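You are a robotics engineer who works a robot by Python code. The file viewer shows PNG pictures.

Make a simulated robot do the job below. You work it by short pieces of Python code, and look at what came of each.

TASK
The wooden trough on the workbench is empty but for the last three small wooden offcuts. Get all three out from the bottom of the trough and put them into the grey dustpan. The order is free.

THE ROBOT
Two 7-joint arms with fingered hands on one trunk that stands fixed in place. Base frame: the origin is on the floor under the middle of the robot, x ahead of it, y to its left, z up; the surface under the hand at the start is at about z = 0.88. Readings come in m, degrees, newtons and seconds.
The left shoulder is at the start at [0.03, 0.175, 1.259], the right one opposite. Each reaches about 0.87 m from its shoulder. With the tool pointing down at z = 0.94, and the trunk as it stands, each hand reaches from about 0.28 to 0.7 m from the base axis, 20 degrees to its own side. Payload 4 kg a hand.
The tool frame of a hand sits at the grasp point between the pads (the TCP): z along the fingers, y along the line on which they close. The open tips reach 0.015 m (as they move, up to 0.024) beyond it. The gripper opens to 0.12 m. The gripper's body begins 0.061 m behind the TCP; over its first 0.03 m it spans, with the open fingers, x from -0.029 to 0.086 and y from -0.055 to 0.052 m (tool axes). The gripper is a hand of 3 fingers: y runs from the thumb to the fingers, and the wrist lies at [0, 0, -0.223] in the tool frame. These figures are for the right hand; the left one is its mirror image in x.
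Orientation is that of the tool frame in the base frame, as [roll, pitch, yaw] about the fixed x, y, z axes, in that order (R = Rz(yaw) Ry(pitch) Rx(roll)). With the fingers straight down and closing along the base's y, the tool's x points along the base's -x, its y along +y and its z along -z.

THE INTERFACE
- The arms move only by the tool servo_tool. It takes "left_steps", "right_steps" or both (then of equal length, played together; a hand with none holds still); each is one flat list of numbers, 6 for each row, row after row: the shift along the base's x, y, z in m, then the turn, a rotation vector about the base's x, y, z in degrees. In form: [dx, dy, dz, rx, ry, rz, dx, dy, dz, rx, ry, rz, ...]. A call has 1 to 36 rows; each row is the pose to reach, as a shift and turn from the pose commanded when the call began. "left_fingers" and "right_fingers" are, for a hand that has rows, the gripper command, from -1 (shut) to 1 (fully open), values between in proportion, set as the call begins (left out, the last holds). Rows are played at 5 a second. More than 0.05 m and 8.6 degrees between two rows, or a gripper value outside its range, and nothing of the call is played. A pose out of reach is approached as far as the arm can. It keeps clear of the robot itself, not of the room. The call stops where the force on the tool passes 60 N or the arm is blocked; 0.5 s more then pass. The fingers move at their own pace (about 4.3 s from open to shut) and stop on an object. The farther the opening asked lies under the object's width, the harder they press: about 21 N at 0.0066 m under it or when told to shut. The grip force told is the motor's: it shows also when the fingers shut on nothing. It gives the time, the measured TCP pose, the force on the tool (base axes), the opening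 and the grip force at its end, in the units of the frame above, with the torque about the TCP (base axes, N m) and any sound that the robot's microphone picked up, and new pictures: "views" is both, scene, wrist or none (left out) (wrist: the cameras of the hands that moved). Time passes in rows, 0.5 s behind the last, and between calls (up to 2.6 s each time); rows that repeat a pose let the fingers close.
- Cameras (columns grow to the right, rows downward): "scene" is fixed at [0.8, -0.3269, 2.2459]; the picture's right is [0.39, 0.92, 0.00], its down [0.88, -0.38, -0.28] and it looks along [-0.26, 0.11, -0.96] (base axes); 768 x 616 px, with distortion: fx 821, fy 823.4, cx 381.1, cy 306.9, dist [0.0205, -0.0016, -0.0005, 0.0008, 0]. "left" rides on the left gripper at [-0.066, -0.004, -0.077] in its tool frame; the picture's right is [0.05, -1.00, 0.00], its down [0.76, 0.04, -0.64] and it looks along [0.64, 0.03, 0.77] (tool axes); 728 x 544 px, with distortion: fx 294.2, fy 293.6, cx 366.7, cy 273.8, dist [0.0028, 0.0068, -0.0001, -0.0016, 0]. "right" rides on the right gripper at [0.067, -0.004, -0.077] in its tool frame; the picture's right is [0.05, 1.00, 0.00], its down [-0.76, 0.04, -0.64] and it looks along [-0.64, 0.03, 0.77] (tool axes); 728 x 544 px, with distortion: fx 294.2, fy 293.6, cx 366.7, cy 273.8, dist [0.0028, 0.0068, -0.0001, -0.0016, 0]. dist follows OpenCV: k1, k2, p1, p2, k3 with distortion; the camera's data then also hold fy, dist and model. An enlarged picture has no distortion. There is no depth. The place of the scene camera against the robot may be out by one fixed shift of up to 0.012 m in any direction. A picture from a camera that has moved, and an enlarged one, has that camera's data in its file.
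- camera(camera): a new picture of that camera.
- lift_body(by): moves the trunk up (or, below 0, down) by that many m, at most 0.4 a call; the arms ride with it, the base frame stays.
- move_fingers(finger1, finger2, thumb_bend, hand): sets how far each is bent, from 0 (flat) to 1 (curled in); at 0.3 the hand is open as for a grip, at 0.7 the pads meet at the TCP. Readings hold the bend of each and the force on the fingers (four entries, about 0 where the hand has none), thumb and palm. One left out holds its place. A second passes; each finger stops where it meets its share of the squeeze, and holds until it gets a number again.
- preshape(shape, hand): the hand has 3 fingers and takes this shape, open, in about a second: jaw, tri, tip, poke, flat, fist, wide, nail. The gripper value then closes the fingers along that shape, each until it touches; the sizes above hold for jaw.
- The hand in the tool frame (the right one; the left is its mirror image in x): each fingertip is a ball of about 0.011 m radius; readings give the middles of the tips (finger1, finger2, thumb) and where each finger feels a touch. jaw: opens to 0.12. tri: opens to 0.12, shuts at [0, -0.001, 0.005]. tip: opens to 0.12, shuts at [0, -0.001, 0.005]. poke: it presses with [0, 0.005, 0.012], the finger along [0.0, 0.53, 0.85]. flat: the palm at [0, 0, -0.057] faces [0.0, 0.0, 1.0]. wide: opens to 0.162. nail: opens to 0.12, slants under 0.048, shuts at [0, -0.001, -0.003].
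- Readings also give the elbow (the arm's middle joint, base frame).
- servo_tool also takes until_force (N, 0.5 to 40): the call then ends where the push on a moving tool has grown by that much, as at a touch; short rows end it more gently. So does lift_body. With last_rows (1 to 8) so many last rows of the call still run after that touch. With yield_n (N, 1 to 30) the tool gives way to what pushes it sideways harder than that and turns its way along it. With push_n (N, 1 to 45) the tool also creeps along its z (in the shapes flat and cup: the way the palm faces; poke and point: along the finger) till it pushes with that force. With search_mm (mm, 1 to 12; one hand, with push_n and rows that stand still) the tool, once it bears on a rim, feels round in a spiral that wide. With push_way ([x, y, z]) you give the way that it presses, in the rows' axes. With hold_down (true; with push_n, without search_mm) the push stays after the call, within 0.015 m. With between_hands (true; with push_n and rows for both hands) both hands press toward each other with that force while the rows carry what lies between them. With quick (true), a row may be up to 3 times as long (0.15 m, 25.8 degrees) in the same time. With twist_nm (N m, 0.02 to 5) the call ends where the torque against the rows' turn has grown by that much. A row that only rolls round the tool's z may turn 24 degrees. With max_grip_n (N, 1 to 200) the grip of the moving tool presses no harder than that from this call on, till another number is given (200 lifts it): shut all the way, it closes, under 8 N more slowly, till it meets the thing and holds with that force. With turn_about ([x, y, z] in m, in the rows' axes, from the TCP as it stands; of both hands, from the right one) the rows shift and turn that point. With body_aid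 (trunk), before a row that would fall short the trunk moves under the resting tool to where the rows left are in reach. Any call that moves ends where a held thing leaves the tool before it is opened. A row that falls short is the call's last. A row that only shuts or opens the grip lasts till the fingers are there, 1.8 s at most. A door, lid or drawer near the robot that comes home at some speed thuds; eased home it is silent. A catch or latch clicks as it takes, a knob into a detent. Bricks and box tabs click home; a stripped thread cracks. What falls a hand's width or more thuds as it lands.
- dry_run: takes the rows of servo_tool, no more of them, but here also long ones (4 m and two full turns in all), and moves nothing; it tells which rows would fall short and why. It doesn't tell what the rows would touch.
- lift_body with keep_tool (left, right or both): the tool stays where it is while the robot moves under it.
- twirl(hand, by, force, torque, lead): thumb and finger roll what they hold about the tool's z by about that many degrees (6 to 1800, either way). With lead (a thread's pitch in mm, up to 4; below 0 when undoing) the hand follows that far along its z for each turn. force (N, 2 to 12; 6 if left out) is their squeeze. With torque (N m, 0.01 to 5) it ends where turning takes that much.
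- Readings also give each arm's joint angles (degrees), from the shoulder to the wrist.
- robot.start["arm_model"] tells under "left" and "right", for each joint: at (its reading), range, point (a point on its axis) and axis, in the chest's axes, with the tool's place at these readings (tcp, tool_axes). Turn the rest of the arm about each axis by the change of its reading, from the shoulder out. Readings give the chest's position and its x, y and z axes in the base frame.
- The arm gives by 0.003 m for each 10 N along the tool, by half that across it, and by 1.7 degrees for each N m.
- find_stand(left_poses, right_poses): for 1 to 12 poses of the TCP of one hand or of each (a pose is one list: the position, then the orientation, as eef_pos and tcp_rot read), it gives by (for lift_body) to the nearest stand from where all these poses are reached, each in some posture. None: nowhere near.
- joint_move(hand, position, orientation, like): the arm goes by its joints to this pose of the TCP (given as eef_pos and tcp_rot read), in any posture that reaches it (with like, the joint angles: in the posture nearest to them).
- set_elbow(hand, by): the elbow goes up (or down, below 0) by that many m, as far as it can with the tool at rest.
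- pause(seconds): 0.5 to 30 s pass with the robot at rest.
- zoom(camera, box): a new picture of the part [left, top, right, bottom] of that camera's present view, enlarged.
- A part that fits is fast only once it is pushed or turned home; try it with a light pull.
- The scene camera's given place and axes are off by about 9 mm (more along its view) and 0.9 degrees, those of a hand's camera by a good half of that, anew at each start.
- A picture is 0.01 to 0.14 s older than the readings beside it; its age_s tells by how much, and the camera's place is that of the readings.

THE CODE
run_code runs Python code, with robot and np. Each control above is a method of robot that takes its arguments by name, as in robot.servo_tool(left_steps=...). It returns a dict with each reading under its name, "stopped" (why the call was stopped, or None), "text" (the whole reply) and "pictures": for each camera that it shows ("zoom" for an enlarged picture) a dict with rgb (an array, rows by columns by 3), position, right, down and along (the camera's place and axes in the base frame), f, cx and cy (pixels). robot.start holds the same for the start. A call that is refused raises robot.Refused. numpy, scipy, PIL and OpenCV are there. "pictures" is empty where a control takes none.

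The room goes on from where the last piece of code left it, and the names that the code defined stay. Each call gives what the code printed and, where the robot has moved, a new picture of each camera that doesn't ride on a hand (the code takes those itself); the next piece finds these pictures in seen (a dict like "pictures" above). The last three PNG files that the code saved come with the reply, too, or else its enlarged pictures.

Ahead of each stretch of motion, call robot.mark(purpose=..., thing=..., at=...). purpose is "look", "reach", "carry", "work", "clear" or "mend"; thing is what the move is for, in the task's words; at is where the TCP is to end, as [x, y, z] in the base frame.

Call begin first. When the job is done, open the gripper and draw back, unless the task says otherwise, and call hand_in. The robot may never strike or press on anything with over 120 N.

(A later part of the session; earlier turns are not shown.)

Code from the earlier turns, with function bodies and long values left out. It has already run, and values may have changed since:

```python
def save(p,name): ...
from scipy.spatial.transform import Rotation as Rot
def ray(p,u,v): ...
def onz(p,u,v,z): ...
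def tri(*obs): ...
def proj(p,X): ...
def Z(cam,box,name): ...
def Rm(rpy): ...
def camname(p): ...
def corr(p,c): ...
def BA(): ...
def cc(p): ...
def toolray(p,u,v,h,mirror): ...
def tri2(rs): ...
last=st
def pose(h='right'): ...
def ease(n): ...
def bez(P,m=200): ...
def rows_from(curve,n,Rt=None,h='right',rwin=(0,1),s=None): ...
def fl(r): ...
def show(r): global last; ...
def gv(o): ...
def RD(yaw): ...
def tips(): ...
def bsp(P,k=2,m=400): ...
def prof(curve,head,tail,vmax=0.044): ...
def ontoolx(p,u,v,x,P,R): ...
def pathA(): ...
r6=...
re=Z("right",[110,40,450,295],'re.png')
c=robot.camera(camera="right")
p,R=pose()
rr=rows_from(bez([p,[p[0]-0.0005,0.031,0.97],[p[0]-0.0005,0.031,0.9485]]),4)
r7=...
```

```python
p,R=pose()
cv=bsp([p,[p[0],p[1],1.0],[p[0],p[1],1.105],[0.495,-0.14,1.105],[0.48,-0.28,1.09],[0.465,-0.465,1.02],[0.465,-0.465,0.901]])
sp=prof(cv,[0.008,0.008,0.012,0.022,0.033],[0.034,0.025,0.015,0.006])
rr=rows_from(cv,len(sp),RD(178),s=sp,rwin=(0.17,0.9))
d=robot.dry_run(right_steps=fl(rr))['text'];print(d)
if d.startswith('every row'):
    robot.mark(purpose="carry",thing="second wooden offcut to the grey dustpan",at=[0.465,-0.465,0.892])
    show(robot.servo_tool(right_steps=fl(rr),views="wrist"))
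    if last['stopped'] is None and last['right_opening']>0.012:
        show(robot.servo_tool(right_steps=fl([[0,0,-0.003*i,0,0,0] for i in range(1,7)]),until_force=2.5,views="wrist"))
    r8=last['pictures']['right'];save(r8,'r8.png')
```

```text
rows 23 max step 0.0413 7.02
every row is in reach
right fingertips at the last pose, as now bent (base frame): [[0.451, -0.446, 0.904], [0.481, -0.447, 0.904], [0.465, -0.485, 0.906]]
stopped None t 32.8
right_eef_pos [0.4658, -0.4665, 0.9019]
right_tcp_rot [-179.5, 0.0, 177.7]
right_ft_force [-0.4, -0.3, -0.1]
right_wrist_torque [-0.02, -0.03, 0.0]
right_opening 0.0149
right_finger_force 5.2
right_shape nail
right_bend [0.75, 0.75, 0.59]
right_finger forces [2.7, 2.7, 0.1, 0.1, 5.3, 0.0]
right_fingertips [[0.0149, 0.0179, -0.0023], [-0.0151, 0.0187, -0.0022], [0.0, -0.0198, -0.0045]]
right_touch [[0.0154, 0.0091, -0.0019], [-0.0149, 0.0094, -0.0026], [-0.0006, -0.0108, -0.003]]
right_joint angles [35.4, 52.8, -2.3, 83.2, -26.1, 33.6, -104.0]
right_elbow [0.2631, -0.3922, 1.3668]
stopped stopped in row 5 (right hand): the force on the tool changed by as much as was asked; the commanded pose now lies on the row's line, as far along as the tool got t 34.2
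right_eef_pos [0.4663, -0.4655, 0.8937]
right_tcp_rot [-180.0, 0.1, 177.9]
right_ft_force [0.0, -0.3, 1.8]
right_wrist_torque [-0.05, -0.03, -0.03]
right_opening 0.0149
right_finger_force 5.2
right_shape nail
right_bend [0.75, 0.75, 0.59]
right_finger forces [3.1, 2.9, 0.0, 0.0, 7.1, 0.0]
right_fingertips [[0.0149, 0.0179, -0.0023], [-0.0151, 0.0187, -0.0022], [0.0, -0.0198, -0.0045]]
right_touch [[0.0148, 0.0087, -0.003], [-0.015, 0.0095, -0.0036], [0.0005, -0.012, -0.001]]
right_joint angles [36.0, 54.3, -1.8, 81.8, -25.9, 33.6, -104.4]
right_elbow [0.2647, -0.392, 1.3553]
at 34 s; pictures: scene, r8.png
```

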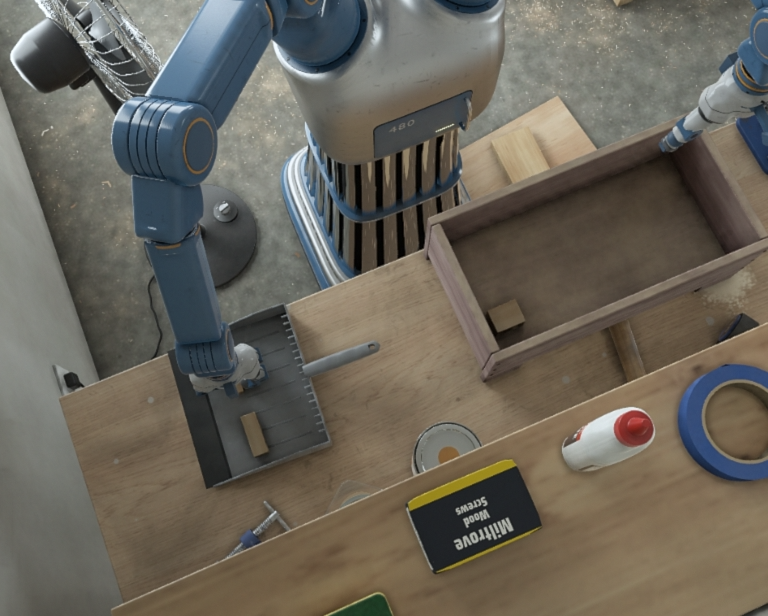

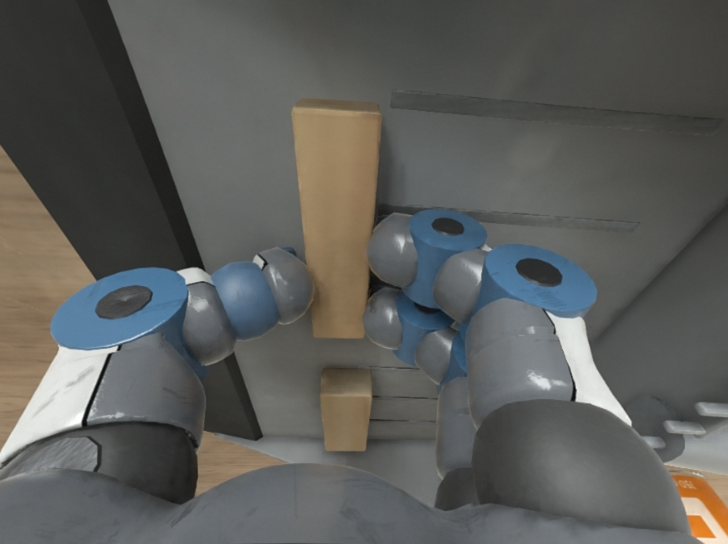

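```python
p,R=pose()
robot.mark(purpose="clear",thing="second wooden offcut in the grey dustpan",at=[float(p[0]),float(p[1]+0.005),float(p[2]+0.065)])
show(robot.servo_tool(right_steps=fl([[0,0,0,0,0,0],[0,0,0,0,0,0],[0,0,0.008,0,0,0],[0,0,0.028,0,0,0],[0,0.003,0.053,0,0,0],[0,0.005,0.065,0,0,0]]),right_fingers=gv(0.03)))
RC=Rot.from_euler('x',-4,degrees=True)*Rot.from_euler('y',-6,degrees=True)*RD(90)
gC=np.array([0.5612,-0.017,0.962]);up=-RC.apply([0,0,1]);print(up)
robot.mark(purpose="reach",thing="third wooden offcut in the trough's corner",at=[float(v) for v in gC])
show(robot.preshape(shape="jaw",hand="right"))
p,R=pose()
cv=bsp([p,[p[0]+0.005,p[1]+0.03,1.04],[0.50,-0.27,1.10],[0.53,-0.14,1.11],gC+up*0.148,gC+up*0.09,gC+up*0.05])
sp=prof(cv,[0.008,0.018,0.03],[0.03,0.022,0.014,0.006],vmax=0.04)
rr=rows_from(cv,len(sp),RC,s=sp,rwin=(0.0,0.82));print(rr[:,:3]+p)
d=robot.dry_run(right_steps=fl(rr))['text'];print(d)
if d.startswith('every row'):
    show(robot.servo_tool(right_steps=fl(rr),right_fingers=gv(0.052),max_grip_n=10,views="wrist"))
    r9=last['pictures']['right'];save(r9,'r9.png')
```

```text
stopped None t 36.7
right_eef_pos [0.4688, -0.4624, 0.9597]
right_tcp_rot [-180.0, 0.2, 177.9]
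right_ft_force [0.2, -0.4, -0.5]
right_wrist_torque [0.01, 0.02, 0.0]
right_opening 0.0307
right_finger_force 0.1
right_shape nail
right_bend [0.66, 0.66, 0.53]
right_finger forces [0.0, 0.1, 0.0, 0.1, 0.0, 0.1]
right_fingertips [[0.0147, 0.0251, -0.0032], [-0.0148, 0.0247, -0.0029], [0.0003, -0.027, -0.0048]]
right_joint angles [34.3, 45.8, -0.7, 85.9, -25.2, 38.7, -104.2]
right_elbow [0.2471, -0.3838, 1.4028]
[-0.1045  0.0694  0.9921]
stopped None t 37.6
right_eef_pos [0.4682, -0.4636, 0.958]
right_tcp_rot [179.8, 0.1, 177.8]
right_ft_force [-0.5, -0.7, 0.3]
right_wrist_torque [0.01, -0.03, 0.0]
right_opening 0.118
right_finger_force 0.0
right_shape jaw
right_bend [0.31, 0.31, 0.31]
right_finger forces [0.1, 0.1, 0.0, 0.0, 0.0, 0.0]
right_fingertips [[0.0146, 0.0679, 0.0063], [-0.0151, 0.0677, 0.0044], [-0.0001, -0.0691, 0.0042]]
right_joint angles [34.3, 45.8, -0.7, 86.0, -25.2, 38.6, -104.2]
right_elbow [0.2452, -0.3861, 1.4042]
rows 19 max step 0.0394 7.02
[[ 0.4687 -0.4607  0.9654]
 [ 0.4699 -0.4533  0.9818]
 [ 0.4725 -0.4376  1.0072]
 [ 0.4769 -0.411   1.0359]
 [ 0.4822 -0.3788  1.0579]
 [ 0.4881 -0.343   1.0732]
 [ 0.4945 -0.306   1.0852]
 [ 0.5015 -0.2685  1.0951]
 [ 0.5093 -0.2305  1.1022]
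 [ 0.5179 -0.1922  1.1059]
 [ 0.5257 -0.1536  1.1081]
 [ 0.5323 -0.1147  1.1092]
 [ 0.5376 -0.0756  1.1094]
 [ 0.5425 -0.0368  1.1059]
 [ 0.5484 -0.0087  1.083 ]
 [ 0.5516 -0.0106  1.0533]
 [ 0.5539 -0.0121  1.0314]
 [ 0.5553 -0.0131  1.0176]
 [ 0.556  -0.0135  1.0116]]
every row is in reach
right fingertips at the last pose, as now bent (base frame): [[0.621, 0.005, 1.012], [0.621, -0.025, 1.015], [0.485, -0.011, 1.001]]
stopped None t 41.9
right_eef_pos [0.5526, -0.0084, 1.0118]
right_tcp_rot [174.5, 4.0, 90.0]
right_ft_force [0.4, -0.2, -0.7]
right_wrist_torque [-0.02, -0.04, 0.02]
right_opening 0.052
right_finger_force 0.0
right_shape jaw
right_bend [0.52, 0.52, 0.53]
right_finger forces [0.0, 0.1, 0.0, 0.0, 0.0, 0.1]
right_fingertips [[0.0151, 0.0369, 0.0051], [-0.014, 0.0372, 0.0048], [0.0002, -0.038, 0.0036]]
right_joint angles [-32.0, 60.4, -20.4, 85.4, -11.1, 39.1, 28.7]
right_elbow [0.2994, -0.0799, 1.4402]
at 42 s; pictures: scene, r9.png
```

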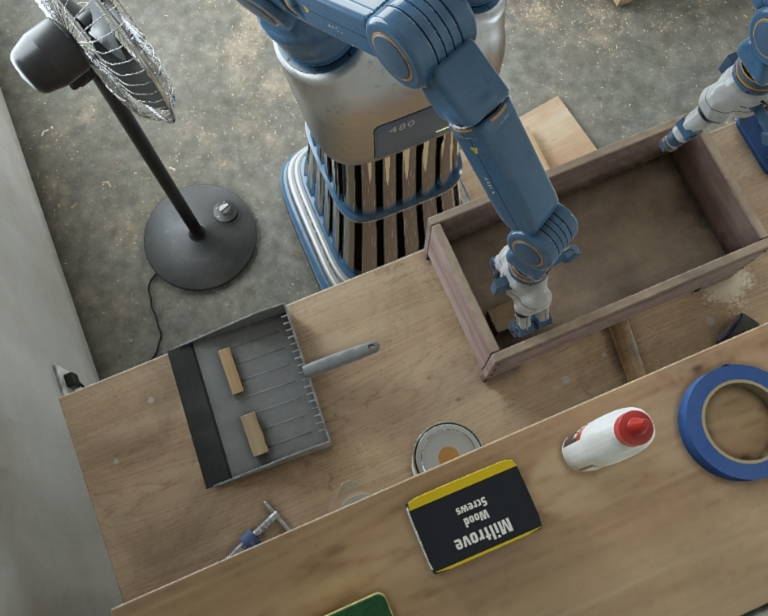

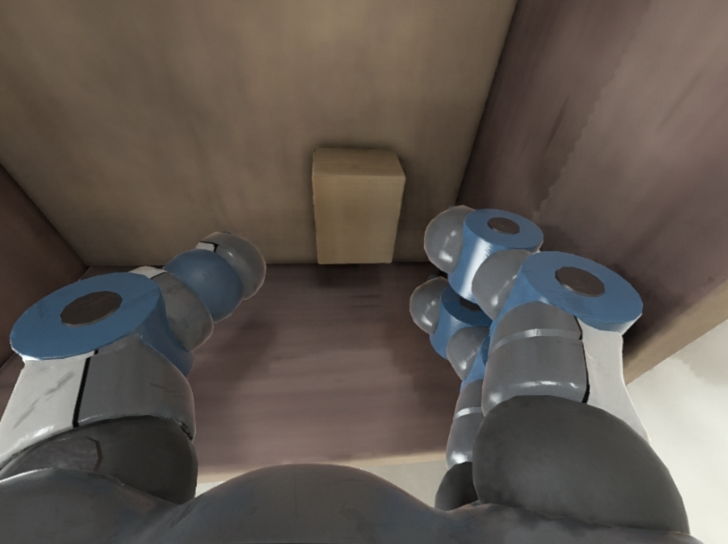

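```python
rf=Z("right",[290,120,660,398],'rf.png');rf['cam']='r'
p,R=pose()
C9=np.array([onz(cc(r9),u,v,0.9645) for u,v in [(311,174),(406,177),(391,263),(318,263)]]);print(C9,C9.mean(0))
print('far wall',onz(cc(r9),518,0,0.9345),onz(cc(r9),458,200,0.9345),'side wall',onz(cc(r9),290,263,0.9345),onz(cc(r9),88,266,0.9345))
print('knuckle',ontoolx(r9,579,282,0.029,p,R),ontoolx(r9,643,310,0.029,p,R),'distal',ontoolx(r9,504,225,0.027,p,R))
print('knuckle if x=.032',ontoolx(r9,579,282,0.032,p,R),ontoolx(r9,643,310,0.032,p,R))
```

```text
[[ 0.5396  0.0069  0.9645]
 [ 0.5791  0.0064  0.9645]
 [ 0.5785 -0.0425  0.9645]
 [ 0.5398 -0.0417  0.9645]] [ 0.5593 -0.0177  0.9645]
far wall [0.619  0.0623 0.9345] [ 0.6198 -0.0214  0.9345] side wall [ 0.5197 -0.0682  0.9345] [ 0.4017 -0.0683  0.9345]
knuckle [ 0.029   0.047  -0.0295] [ 0.029   0.0546 -0.0366] distal [ 0.027   0.0417 -0.0045]
knuckle if x=.032 [ 0.032   0.0433 -0.0331] [ 0.032   0.0503 -0.0396]
at 42 s; pictures: rf.png
```

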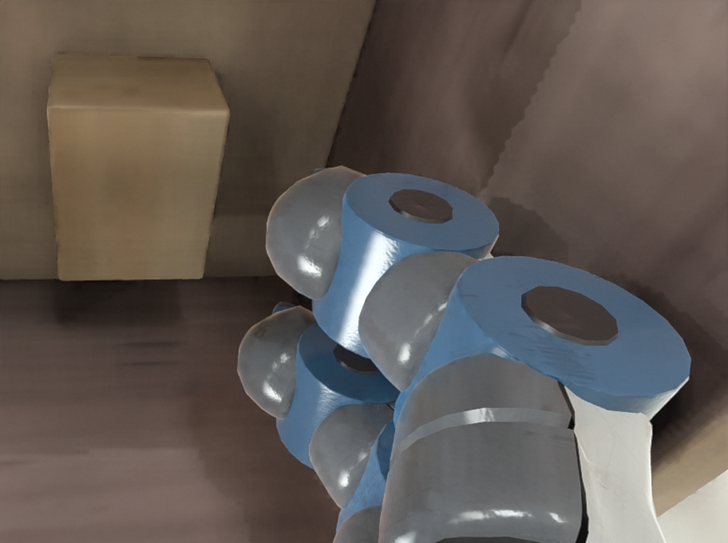

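```python
p,R=pose()
RC=Rot.from_euler('x',-4,degrees=True)*Rot.from_euler('y',-10,degrees=True)*RD(90)
rr=rows_from(bez([p,[0.5585,-0.0135,0.99],[0.5588,-0.0155,0.9595]]),6,RC,rwin=(0,0.6))
show(robot.servo_tool(right_steps=fl(rr),until_force=4,views="wrist"))
r10=last['pictures']['right'];save(r10,'r10.png');print(tips())
```

```text
rows 6 max step 0.0133 1.88
stopped None t 44.4
right_eef_pos [0.5599, -0.0177, 0.9601]
right_tcp_rot [170.0, 3.9, 89.9]
right_ft_force [-1.0, -0.2, 2.0]
right_wrist_torque [0.0, 0.08, 0.02]
right_opening 0.052
right_finger_force 0.0
right_shape jaw
right_bend [0.52, 0.52, 0.53]
right_finger forces [0.1, 0.0, 0.0, 0.0, 2.1, 0.0]
right_fingertips [[0.0151, 0.0369, 0.0051], [-0.014, 0.0372, 0.0048], [0.0002, -0.038, 0.0036]]
right_touch [None, None, [0.0069, -0.0411, 0.0166]]
right_joint angles [-31.4, 65.8, -22.6, 87.5, -12.3, 27.5, 30.7]
right_elbow [0.308, -0.0685, 1.4125]
[[ 0.5972 -0.0026  0.9605]
 [ 0.5973 -0.0316  0.9628]
 [ 0.5231 -0.0181  0.95  ]]
at 44 s; pictures: scene, r10.png
```

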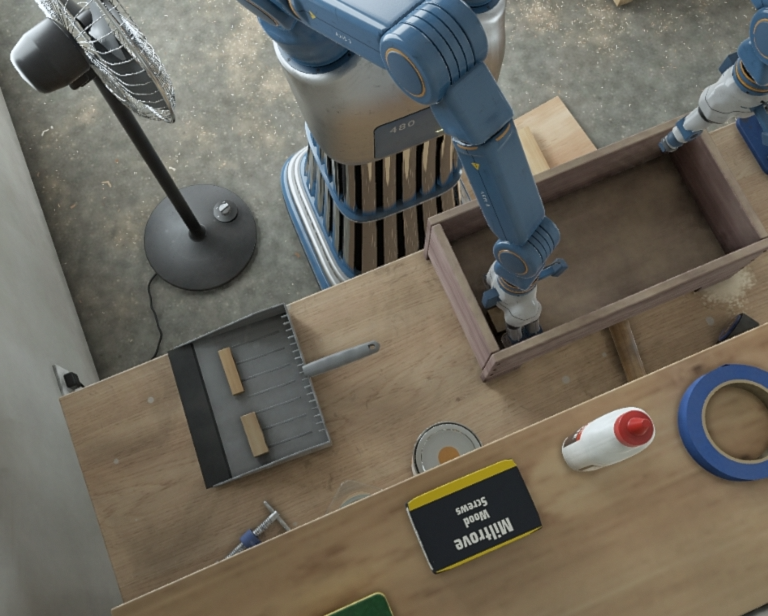

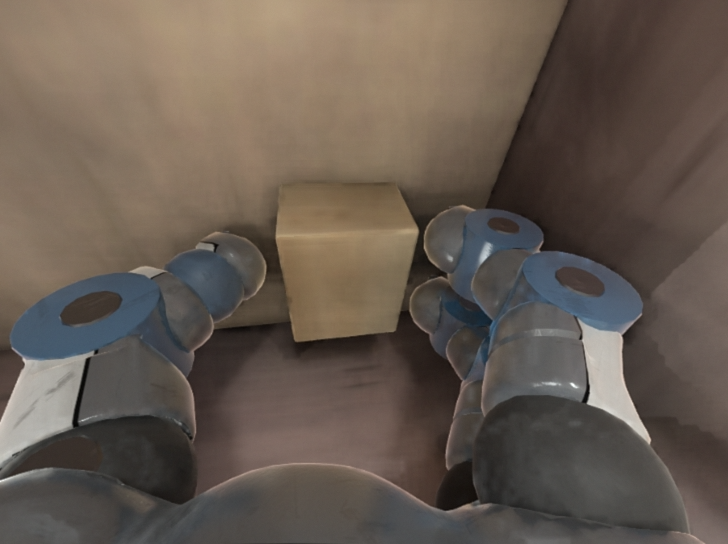

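```python
rows=[[0,0,-0.0008,0,1.8,0],[0,0,-0.002,0,3.6,0],[0,0,-0.0026,0,4.5,0],[0,0,-0.0026,0,4.5,0]]
show(robot.servo_tool(right_steps=fl(rows),right_fingers=-1,max_grip_n=7,views="wrist"))
r11=last['pictures']['right'];save(r11,'r11.png');print(tips())
sd2=Z("scene",[140,280,420,504],'sd2.png');sd2['cam']='s'
```

```text
stopped None t 45.7
right_eef_pos [0.5592, -0.0179, 0.9568]
right_tcp_rot [174.2, 3.8, 90.1]
right_ft_force [-0.5, 0.2, -1.1]
right_wrist_torque [0.0, 0.02, -0.01]
right_opening 0.036
right_finger_force 6.6
right_shape jaw
right_bend [0.57, 0.57, 0.59]
right_finger forces [3.1, 3.2, 0.1, 0.0, 6.2, 0.1]
right_fingertips [[0.0152, 0.0301, 0.0054], [-0.0154, 0.0304, 0.0047], [0.0004, -0.0291, 0.0023]]
right_touch [[0.0147, 0.0211, 0.0035], [-0.0156, 0.0212, 0.0041], [-0.0001, -0.0191, 0.0036]]
right_joint angles [-28.6, 66.8, -20.1, 83.2, -11.3, 33.8, 28.2]
right_elbow [0.3138, -0.0777, 1.4022]
[[ 0.5897 -0.0028  0.9535]
 [ 0.5899 -0.0333  0.9562]
 [ 0.5305 -0.0179  0.9516]]
at 46 s; pictures: scene, r11.png, sd2.png
```

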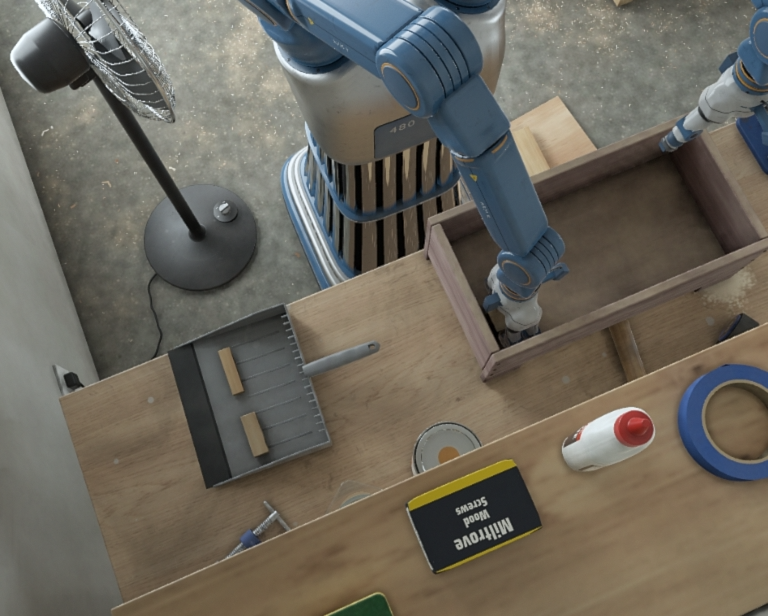

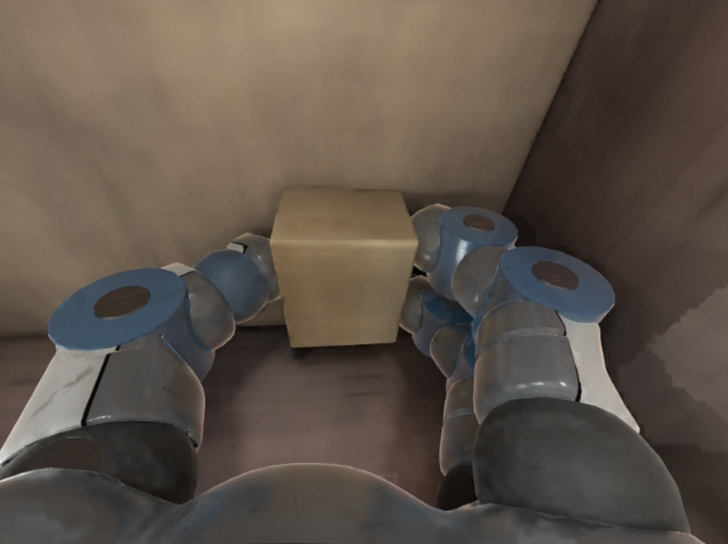

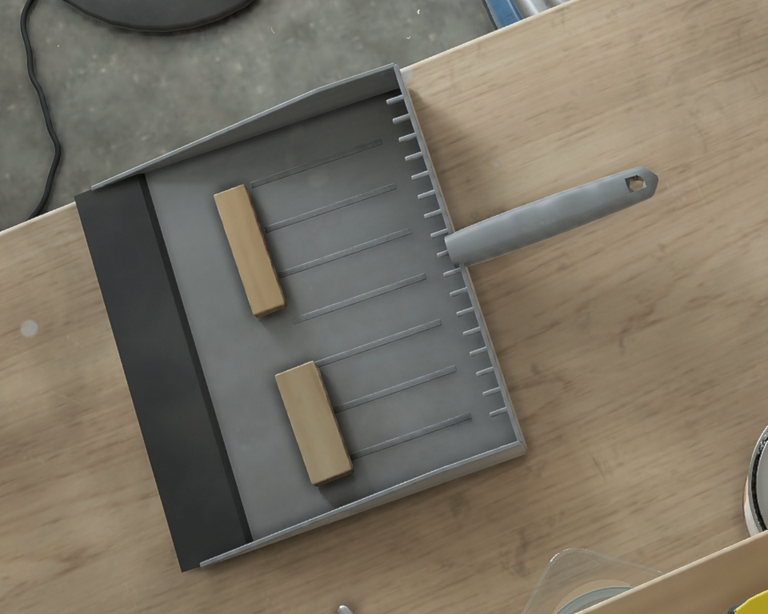

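```python
p,R=pose()
cv=bsp([p,[0.553,-0.012,1.02],[0.545,-0.002,1.125],[0.53,-0.13,1.12],[0.51,-0.27,1.10],[0.49,-0.41,1.04],[0.49,-0.41,0.915]])
sp=prof(cv,[0.008,0.008,0.012,0.022,0.033],[0.034,0.025,0.015,0.006],vmax=0.042)
rr=rows_from(cv,len(sp),Rot.from_euler('z',-3,degrees=True)*R,s=sp,rwin=(0.25,0.9));print(rr[:,:3]+p)
d=robot.dry_run(right_steps=fl(rr))['text'];print(d)
if d.startswith('every row'):
    robot.mark(purpose="carry",thing="third wooden offcut to the grey dustpan",at=[0.49,-0.41,0.906])
    show(robot.servo_tool(right_steps=fl(rr),views="wrist"))
    if last['stopped'] is None and last['right_opening']>0.03:
        show(robot.servo_tool(right_steps=fl([[0,0,-0.003*i,0,0,0] for i in range(1,7)]),until_force=2.5,views="wrist"))
    r12=last['pictures']['right'];save(r12,'r12.png')
```

```text
rows 22 max step 0.0392 0.27
[[ 0.5584 -0.0172  0.9647]
 [ 0.5577 -0.0164  0.9727]
 [ 0.5565 -0.0153  0.9846]
 [ 0.5545 -0.0133  1.0064]
 [ 0.5517 -0.0102  1.0391]
 [ 0.5486 -0.0067  1.078 ]
 [ 0.5438 -0.0209  1.1126]
 [ 0.5385 -0.0578  1.1226]
 [ 0.5338 -0.0967  1.1209]
 [ 0.5288 -0.1355  1.1177]
 [ 0.5236 -0.1742  1.1135]
 [ 0.5182 -0.2126  1.108 ]
 [ 0.5128 -0.2507  1.1001]
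 [ 0.5074 -0.288   1.0895]
 [ 0.5022 -0.3246  1.0763]
 [ 0.4972 -0.3593  1.059 ]
 [ 0.4935 -0.3852  1.0301]
 [ 0.4914 -0.4005  0.9942]
 [ 0.4904 -0.4072  0.9609]
 [ 0.4901 -0.4095  0.936 ]
 [ 0.49   -0.41    0.921 ]
 [ 0.49   -0.41    0.915 ]]
every row is in reach
right fingertips at the last pose, as now bent (base frame): [[0.521, -0.396, 0.912], [0.52, -0.425, 0.914], [0.462, -0.408, 0.909]]
stopped None t 50.5
right_eef_pos [0.4906, -0.4106, 0.9143]
right_tcp_rot [174.7, 4.3, 87.5]
right_ft_force [-0.7, -0.9, -0.1]
right_wrist_torque [0.0, 0.01, 0.0]
right_opening 0.0363
right_finger_force 7.1
right_shape jaw
right_bend [0.58, 0.58, 0.58]
right_finger forces [3.7, 3.7, 0.0, 0.0, 7.4, 0.0]
right_fingertips [[0.0152, 0.0301, 0.0054], [-0.0153, 0.0291, 0.005], [0.0004, -0.0291, 0.0023]]
right_touch [[0.0147, 0.0214, 0.0044], [-0.0151, 0.0208, 0.0039], [0.0, -0.0194, 0.0033]]
right_joint angles [16.8, 51.7, -18.9, 93.1, -12.1, 20.4, -14.7]
right_elbow [0.2949, -0.3252, 1.3962]
stopped stopped in row 6 (right hand): the force on the tool changed by as much as was asked; the commanded pose now lies on the row's line, as far along as the tool got t 52.1
right_eef_pos [0.4912, -0.4081, 0.9038]
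right_tcp_rot [174.7, 4.4, 87.5]
right_ft_force [-0.1, -0.2, 0.0]
right_wrist_torque [-0.01, 0.0, 0.02]
right_opening 0.037
right_finger_force 6.7
right_shape jaw
right_bend [0.58, 0.58, 0.58]
right_finger forces [3.8, 3.8, 0.1, 0.1, 7.8, 0.1]
right_fingertips [[0.0152, 0.0296, 0.0032], [-0.0146, 0.0307, 0.0036], [0.0004, -0.0291, 0.0023]]
right_touch [[0.0149, 0.0208, 0.0045], [-0.0151, 0.0208, 0.0039], [-0.0006, -0.0199, 0.0036]]
right_joint angles [17.0, 53.2, -18.8, 92.3, -12.0, 19.6, -14.3]
right_elbow [0.3042, -0.3215, 1.3879]
at 52 s; pictures: scene, r12.png
```

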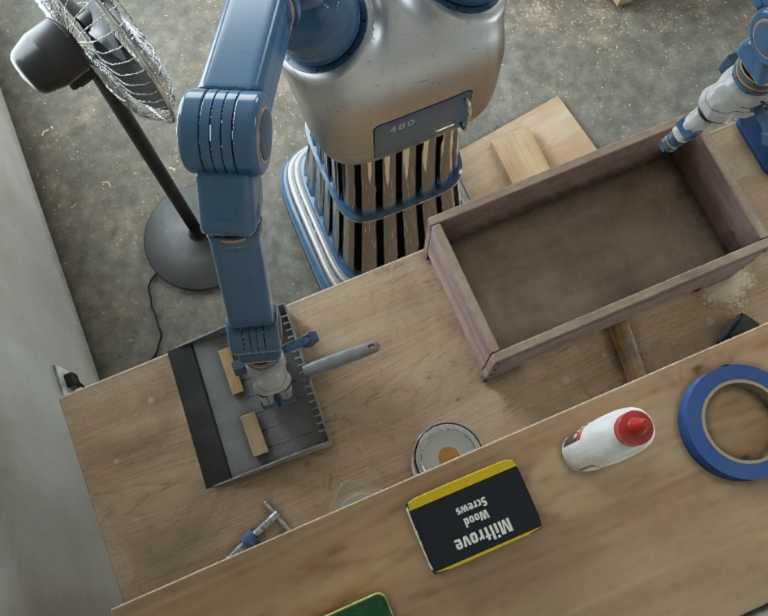

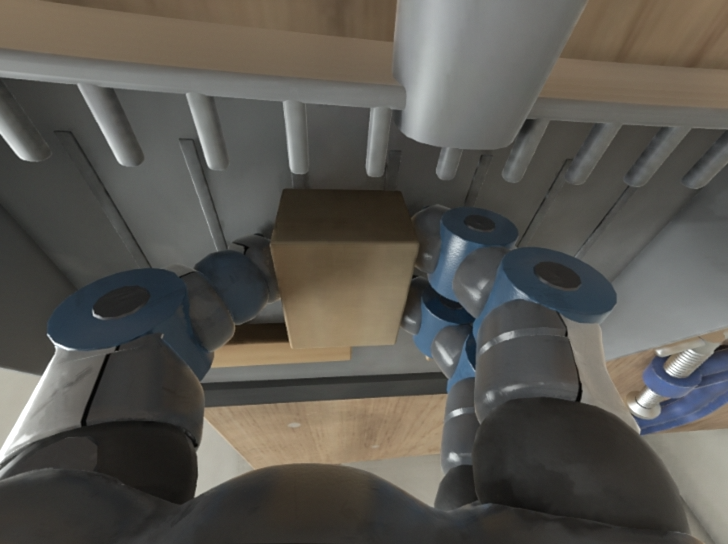

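```python
robot.mark(purpose="clear",thing="third wooden offcut in the grey dustpan",at=[0.45,-0.29,1.15])
show(robot.servo_tool(right_steps=[0.0]*6,right_fingers=gv(0.049)))
p,R=pose()
cv=bsp([p,[p[0]-0.005,p[1],1.0],[0.475,-0.38,1.10],[0.45,-0.29,1.15]])
sp=prof(cv,[0.008,0.018,0.03],[0.032,0.02,0.008])
rr=rows_from(cv,len(sp),None,s=sp)
show(robot.servo_tool(right_steps=fl(rr),right_fingers=1))
sd3=Z("scene",[140,280,420,504],'sd3.png');sz3=Z("scene",[400,90,768,400],'sz3.png')
```

```text
stopped None t 53.3
right_eef_pos [0.4907, -0.408, 0.9043]
right_tcp_rot [174.7, 4.3, 87.5]
right_ft_force [0.0, 0.1, 1.0]
right_mean force [0.32, -0.14, 0.52]
right_wrist_torque [0.02, 0.04, 0.02]
right_opening 0.0476
right_finger_force 0.1
right_shape jaw
right_bend [0.54, 0.54, 0.54]
right_finger forces [0.0, 0.0, 0.0, 0.0, 0.7, 0.0]
right_fingertips [[0.0143, 0.0338, 0.0045], [-0.0148, 0.0333, 0.006], [0.0001, -0.0351, 0.0036]]
right_touch [None, None, [0.0073, -0.0366, 0.0174]]
right_joint angles [16.9, 53.1, -18.9, 92.5, -12.0, 19.6, -14.3]
right_elbow [0.2958, -0.3245, 1.3902]
rows 11 max step 0.0364 0.0
stopped None t 55.9
right_eef_pos [0.4488, -0.2901, 1.1508]
right_tcp_rot [174.5, 3.7, 87.6]
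right_ft_force [0.5, 0.1, -0.4]
right_wrist_torque [-0.05, -0.02, 0.01]
right_opening 0.1197
right_finger_force 0.0
right_shape jaw
right_bend [0.3, 0.3, 0.3]
right_finger forces [0.0, 0.0, 0.1, 0.0, 0.0, 0.0]
right_fingertips [[0.0152, 0.0722, 0.0046], [-0.0147, 0.0711, 0.0052], [-0.0003, -0.0721, 0.0032]]
right_joint angles [-14.4, 17.8, -26.0, 113.1, -22.3, 42.4, 6.7]
right_elbow [0.1613, -0.2643, 1.5546]
at 56 s; pictures: scene, sd3.png, sz3.png
```

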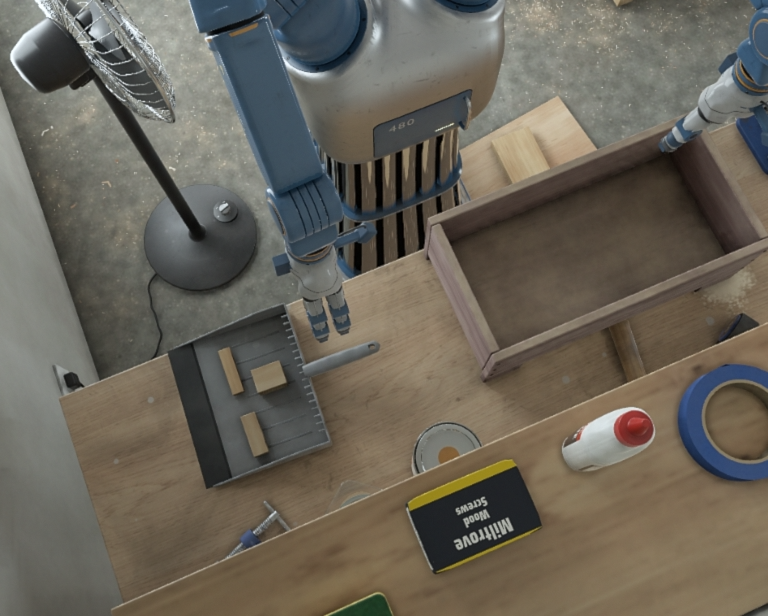

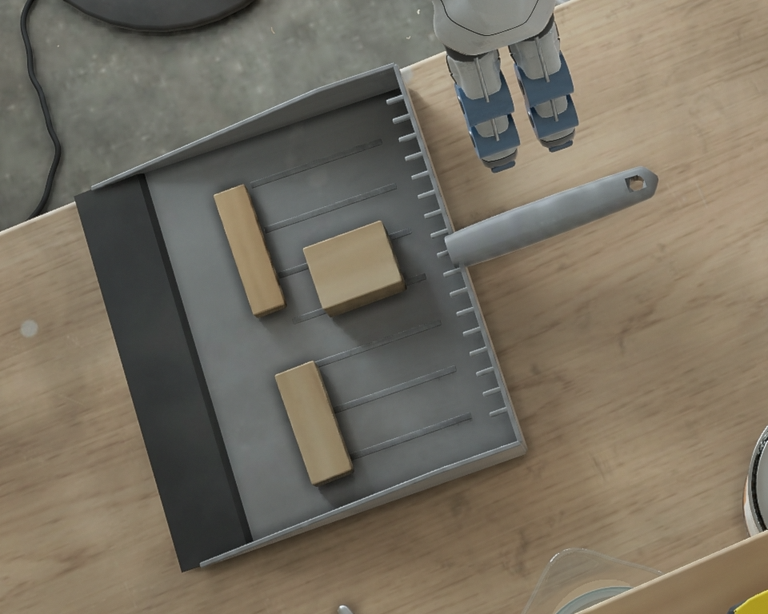

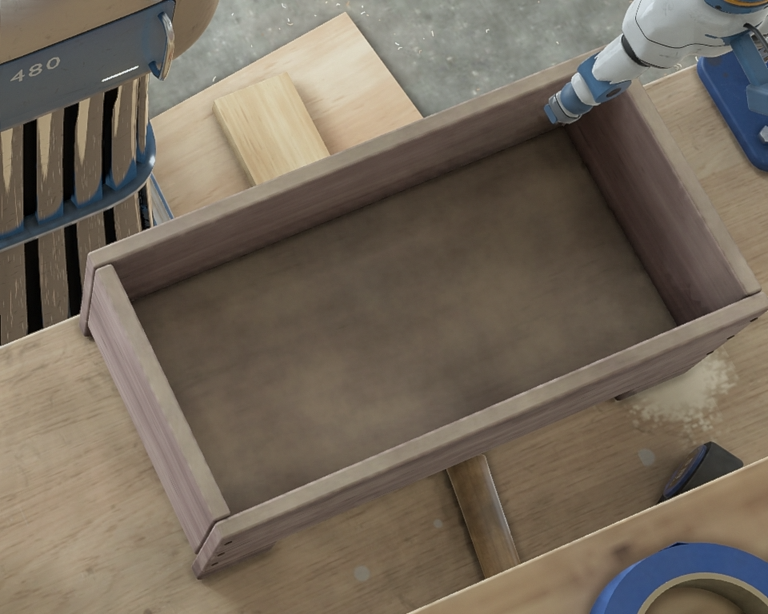

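Request:
hand_in()

```text
Handed in.
```

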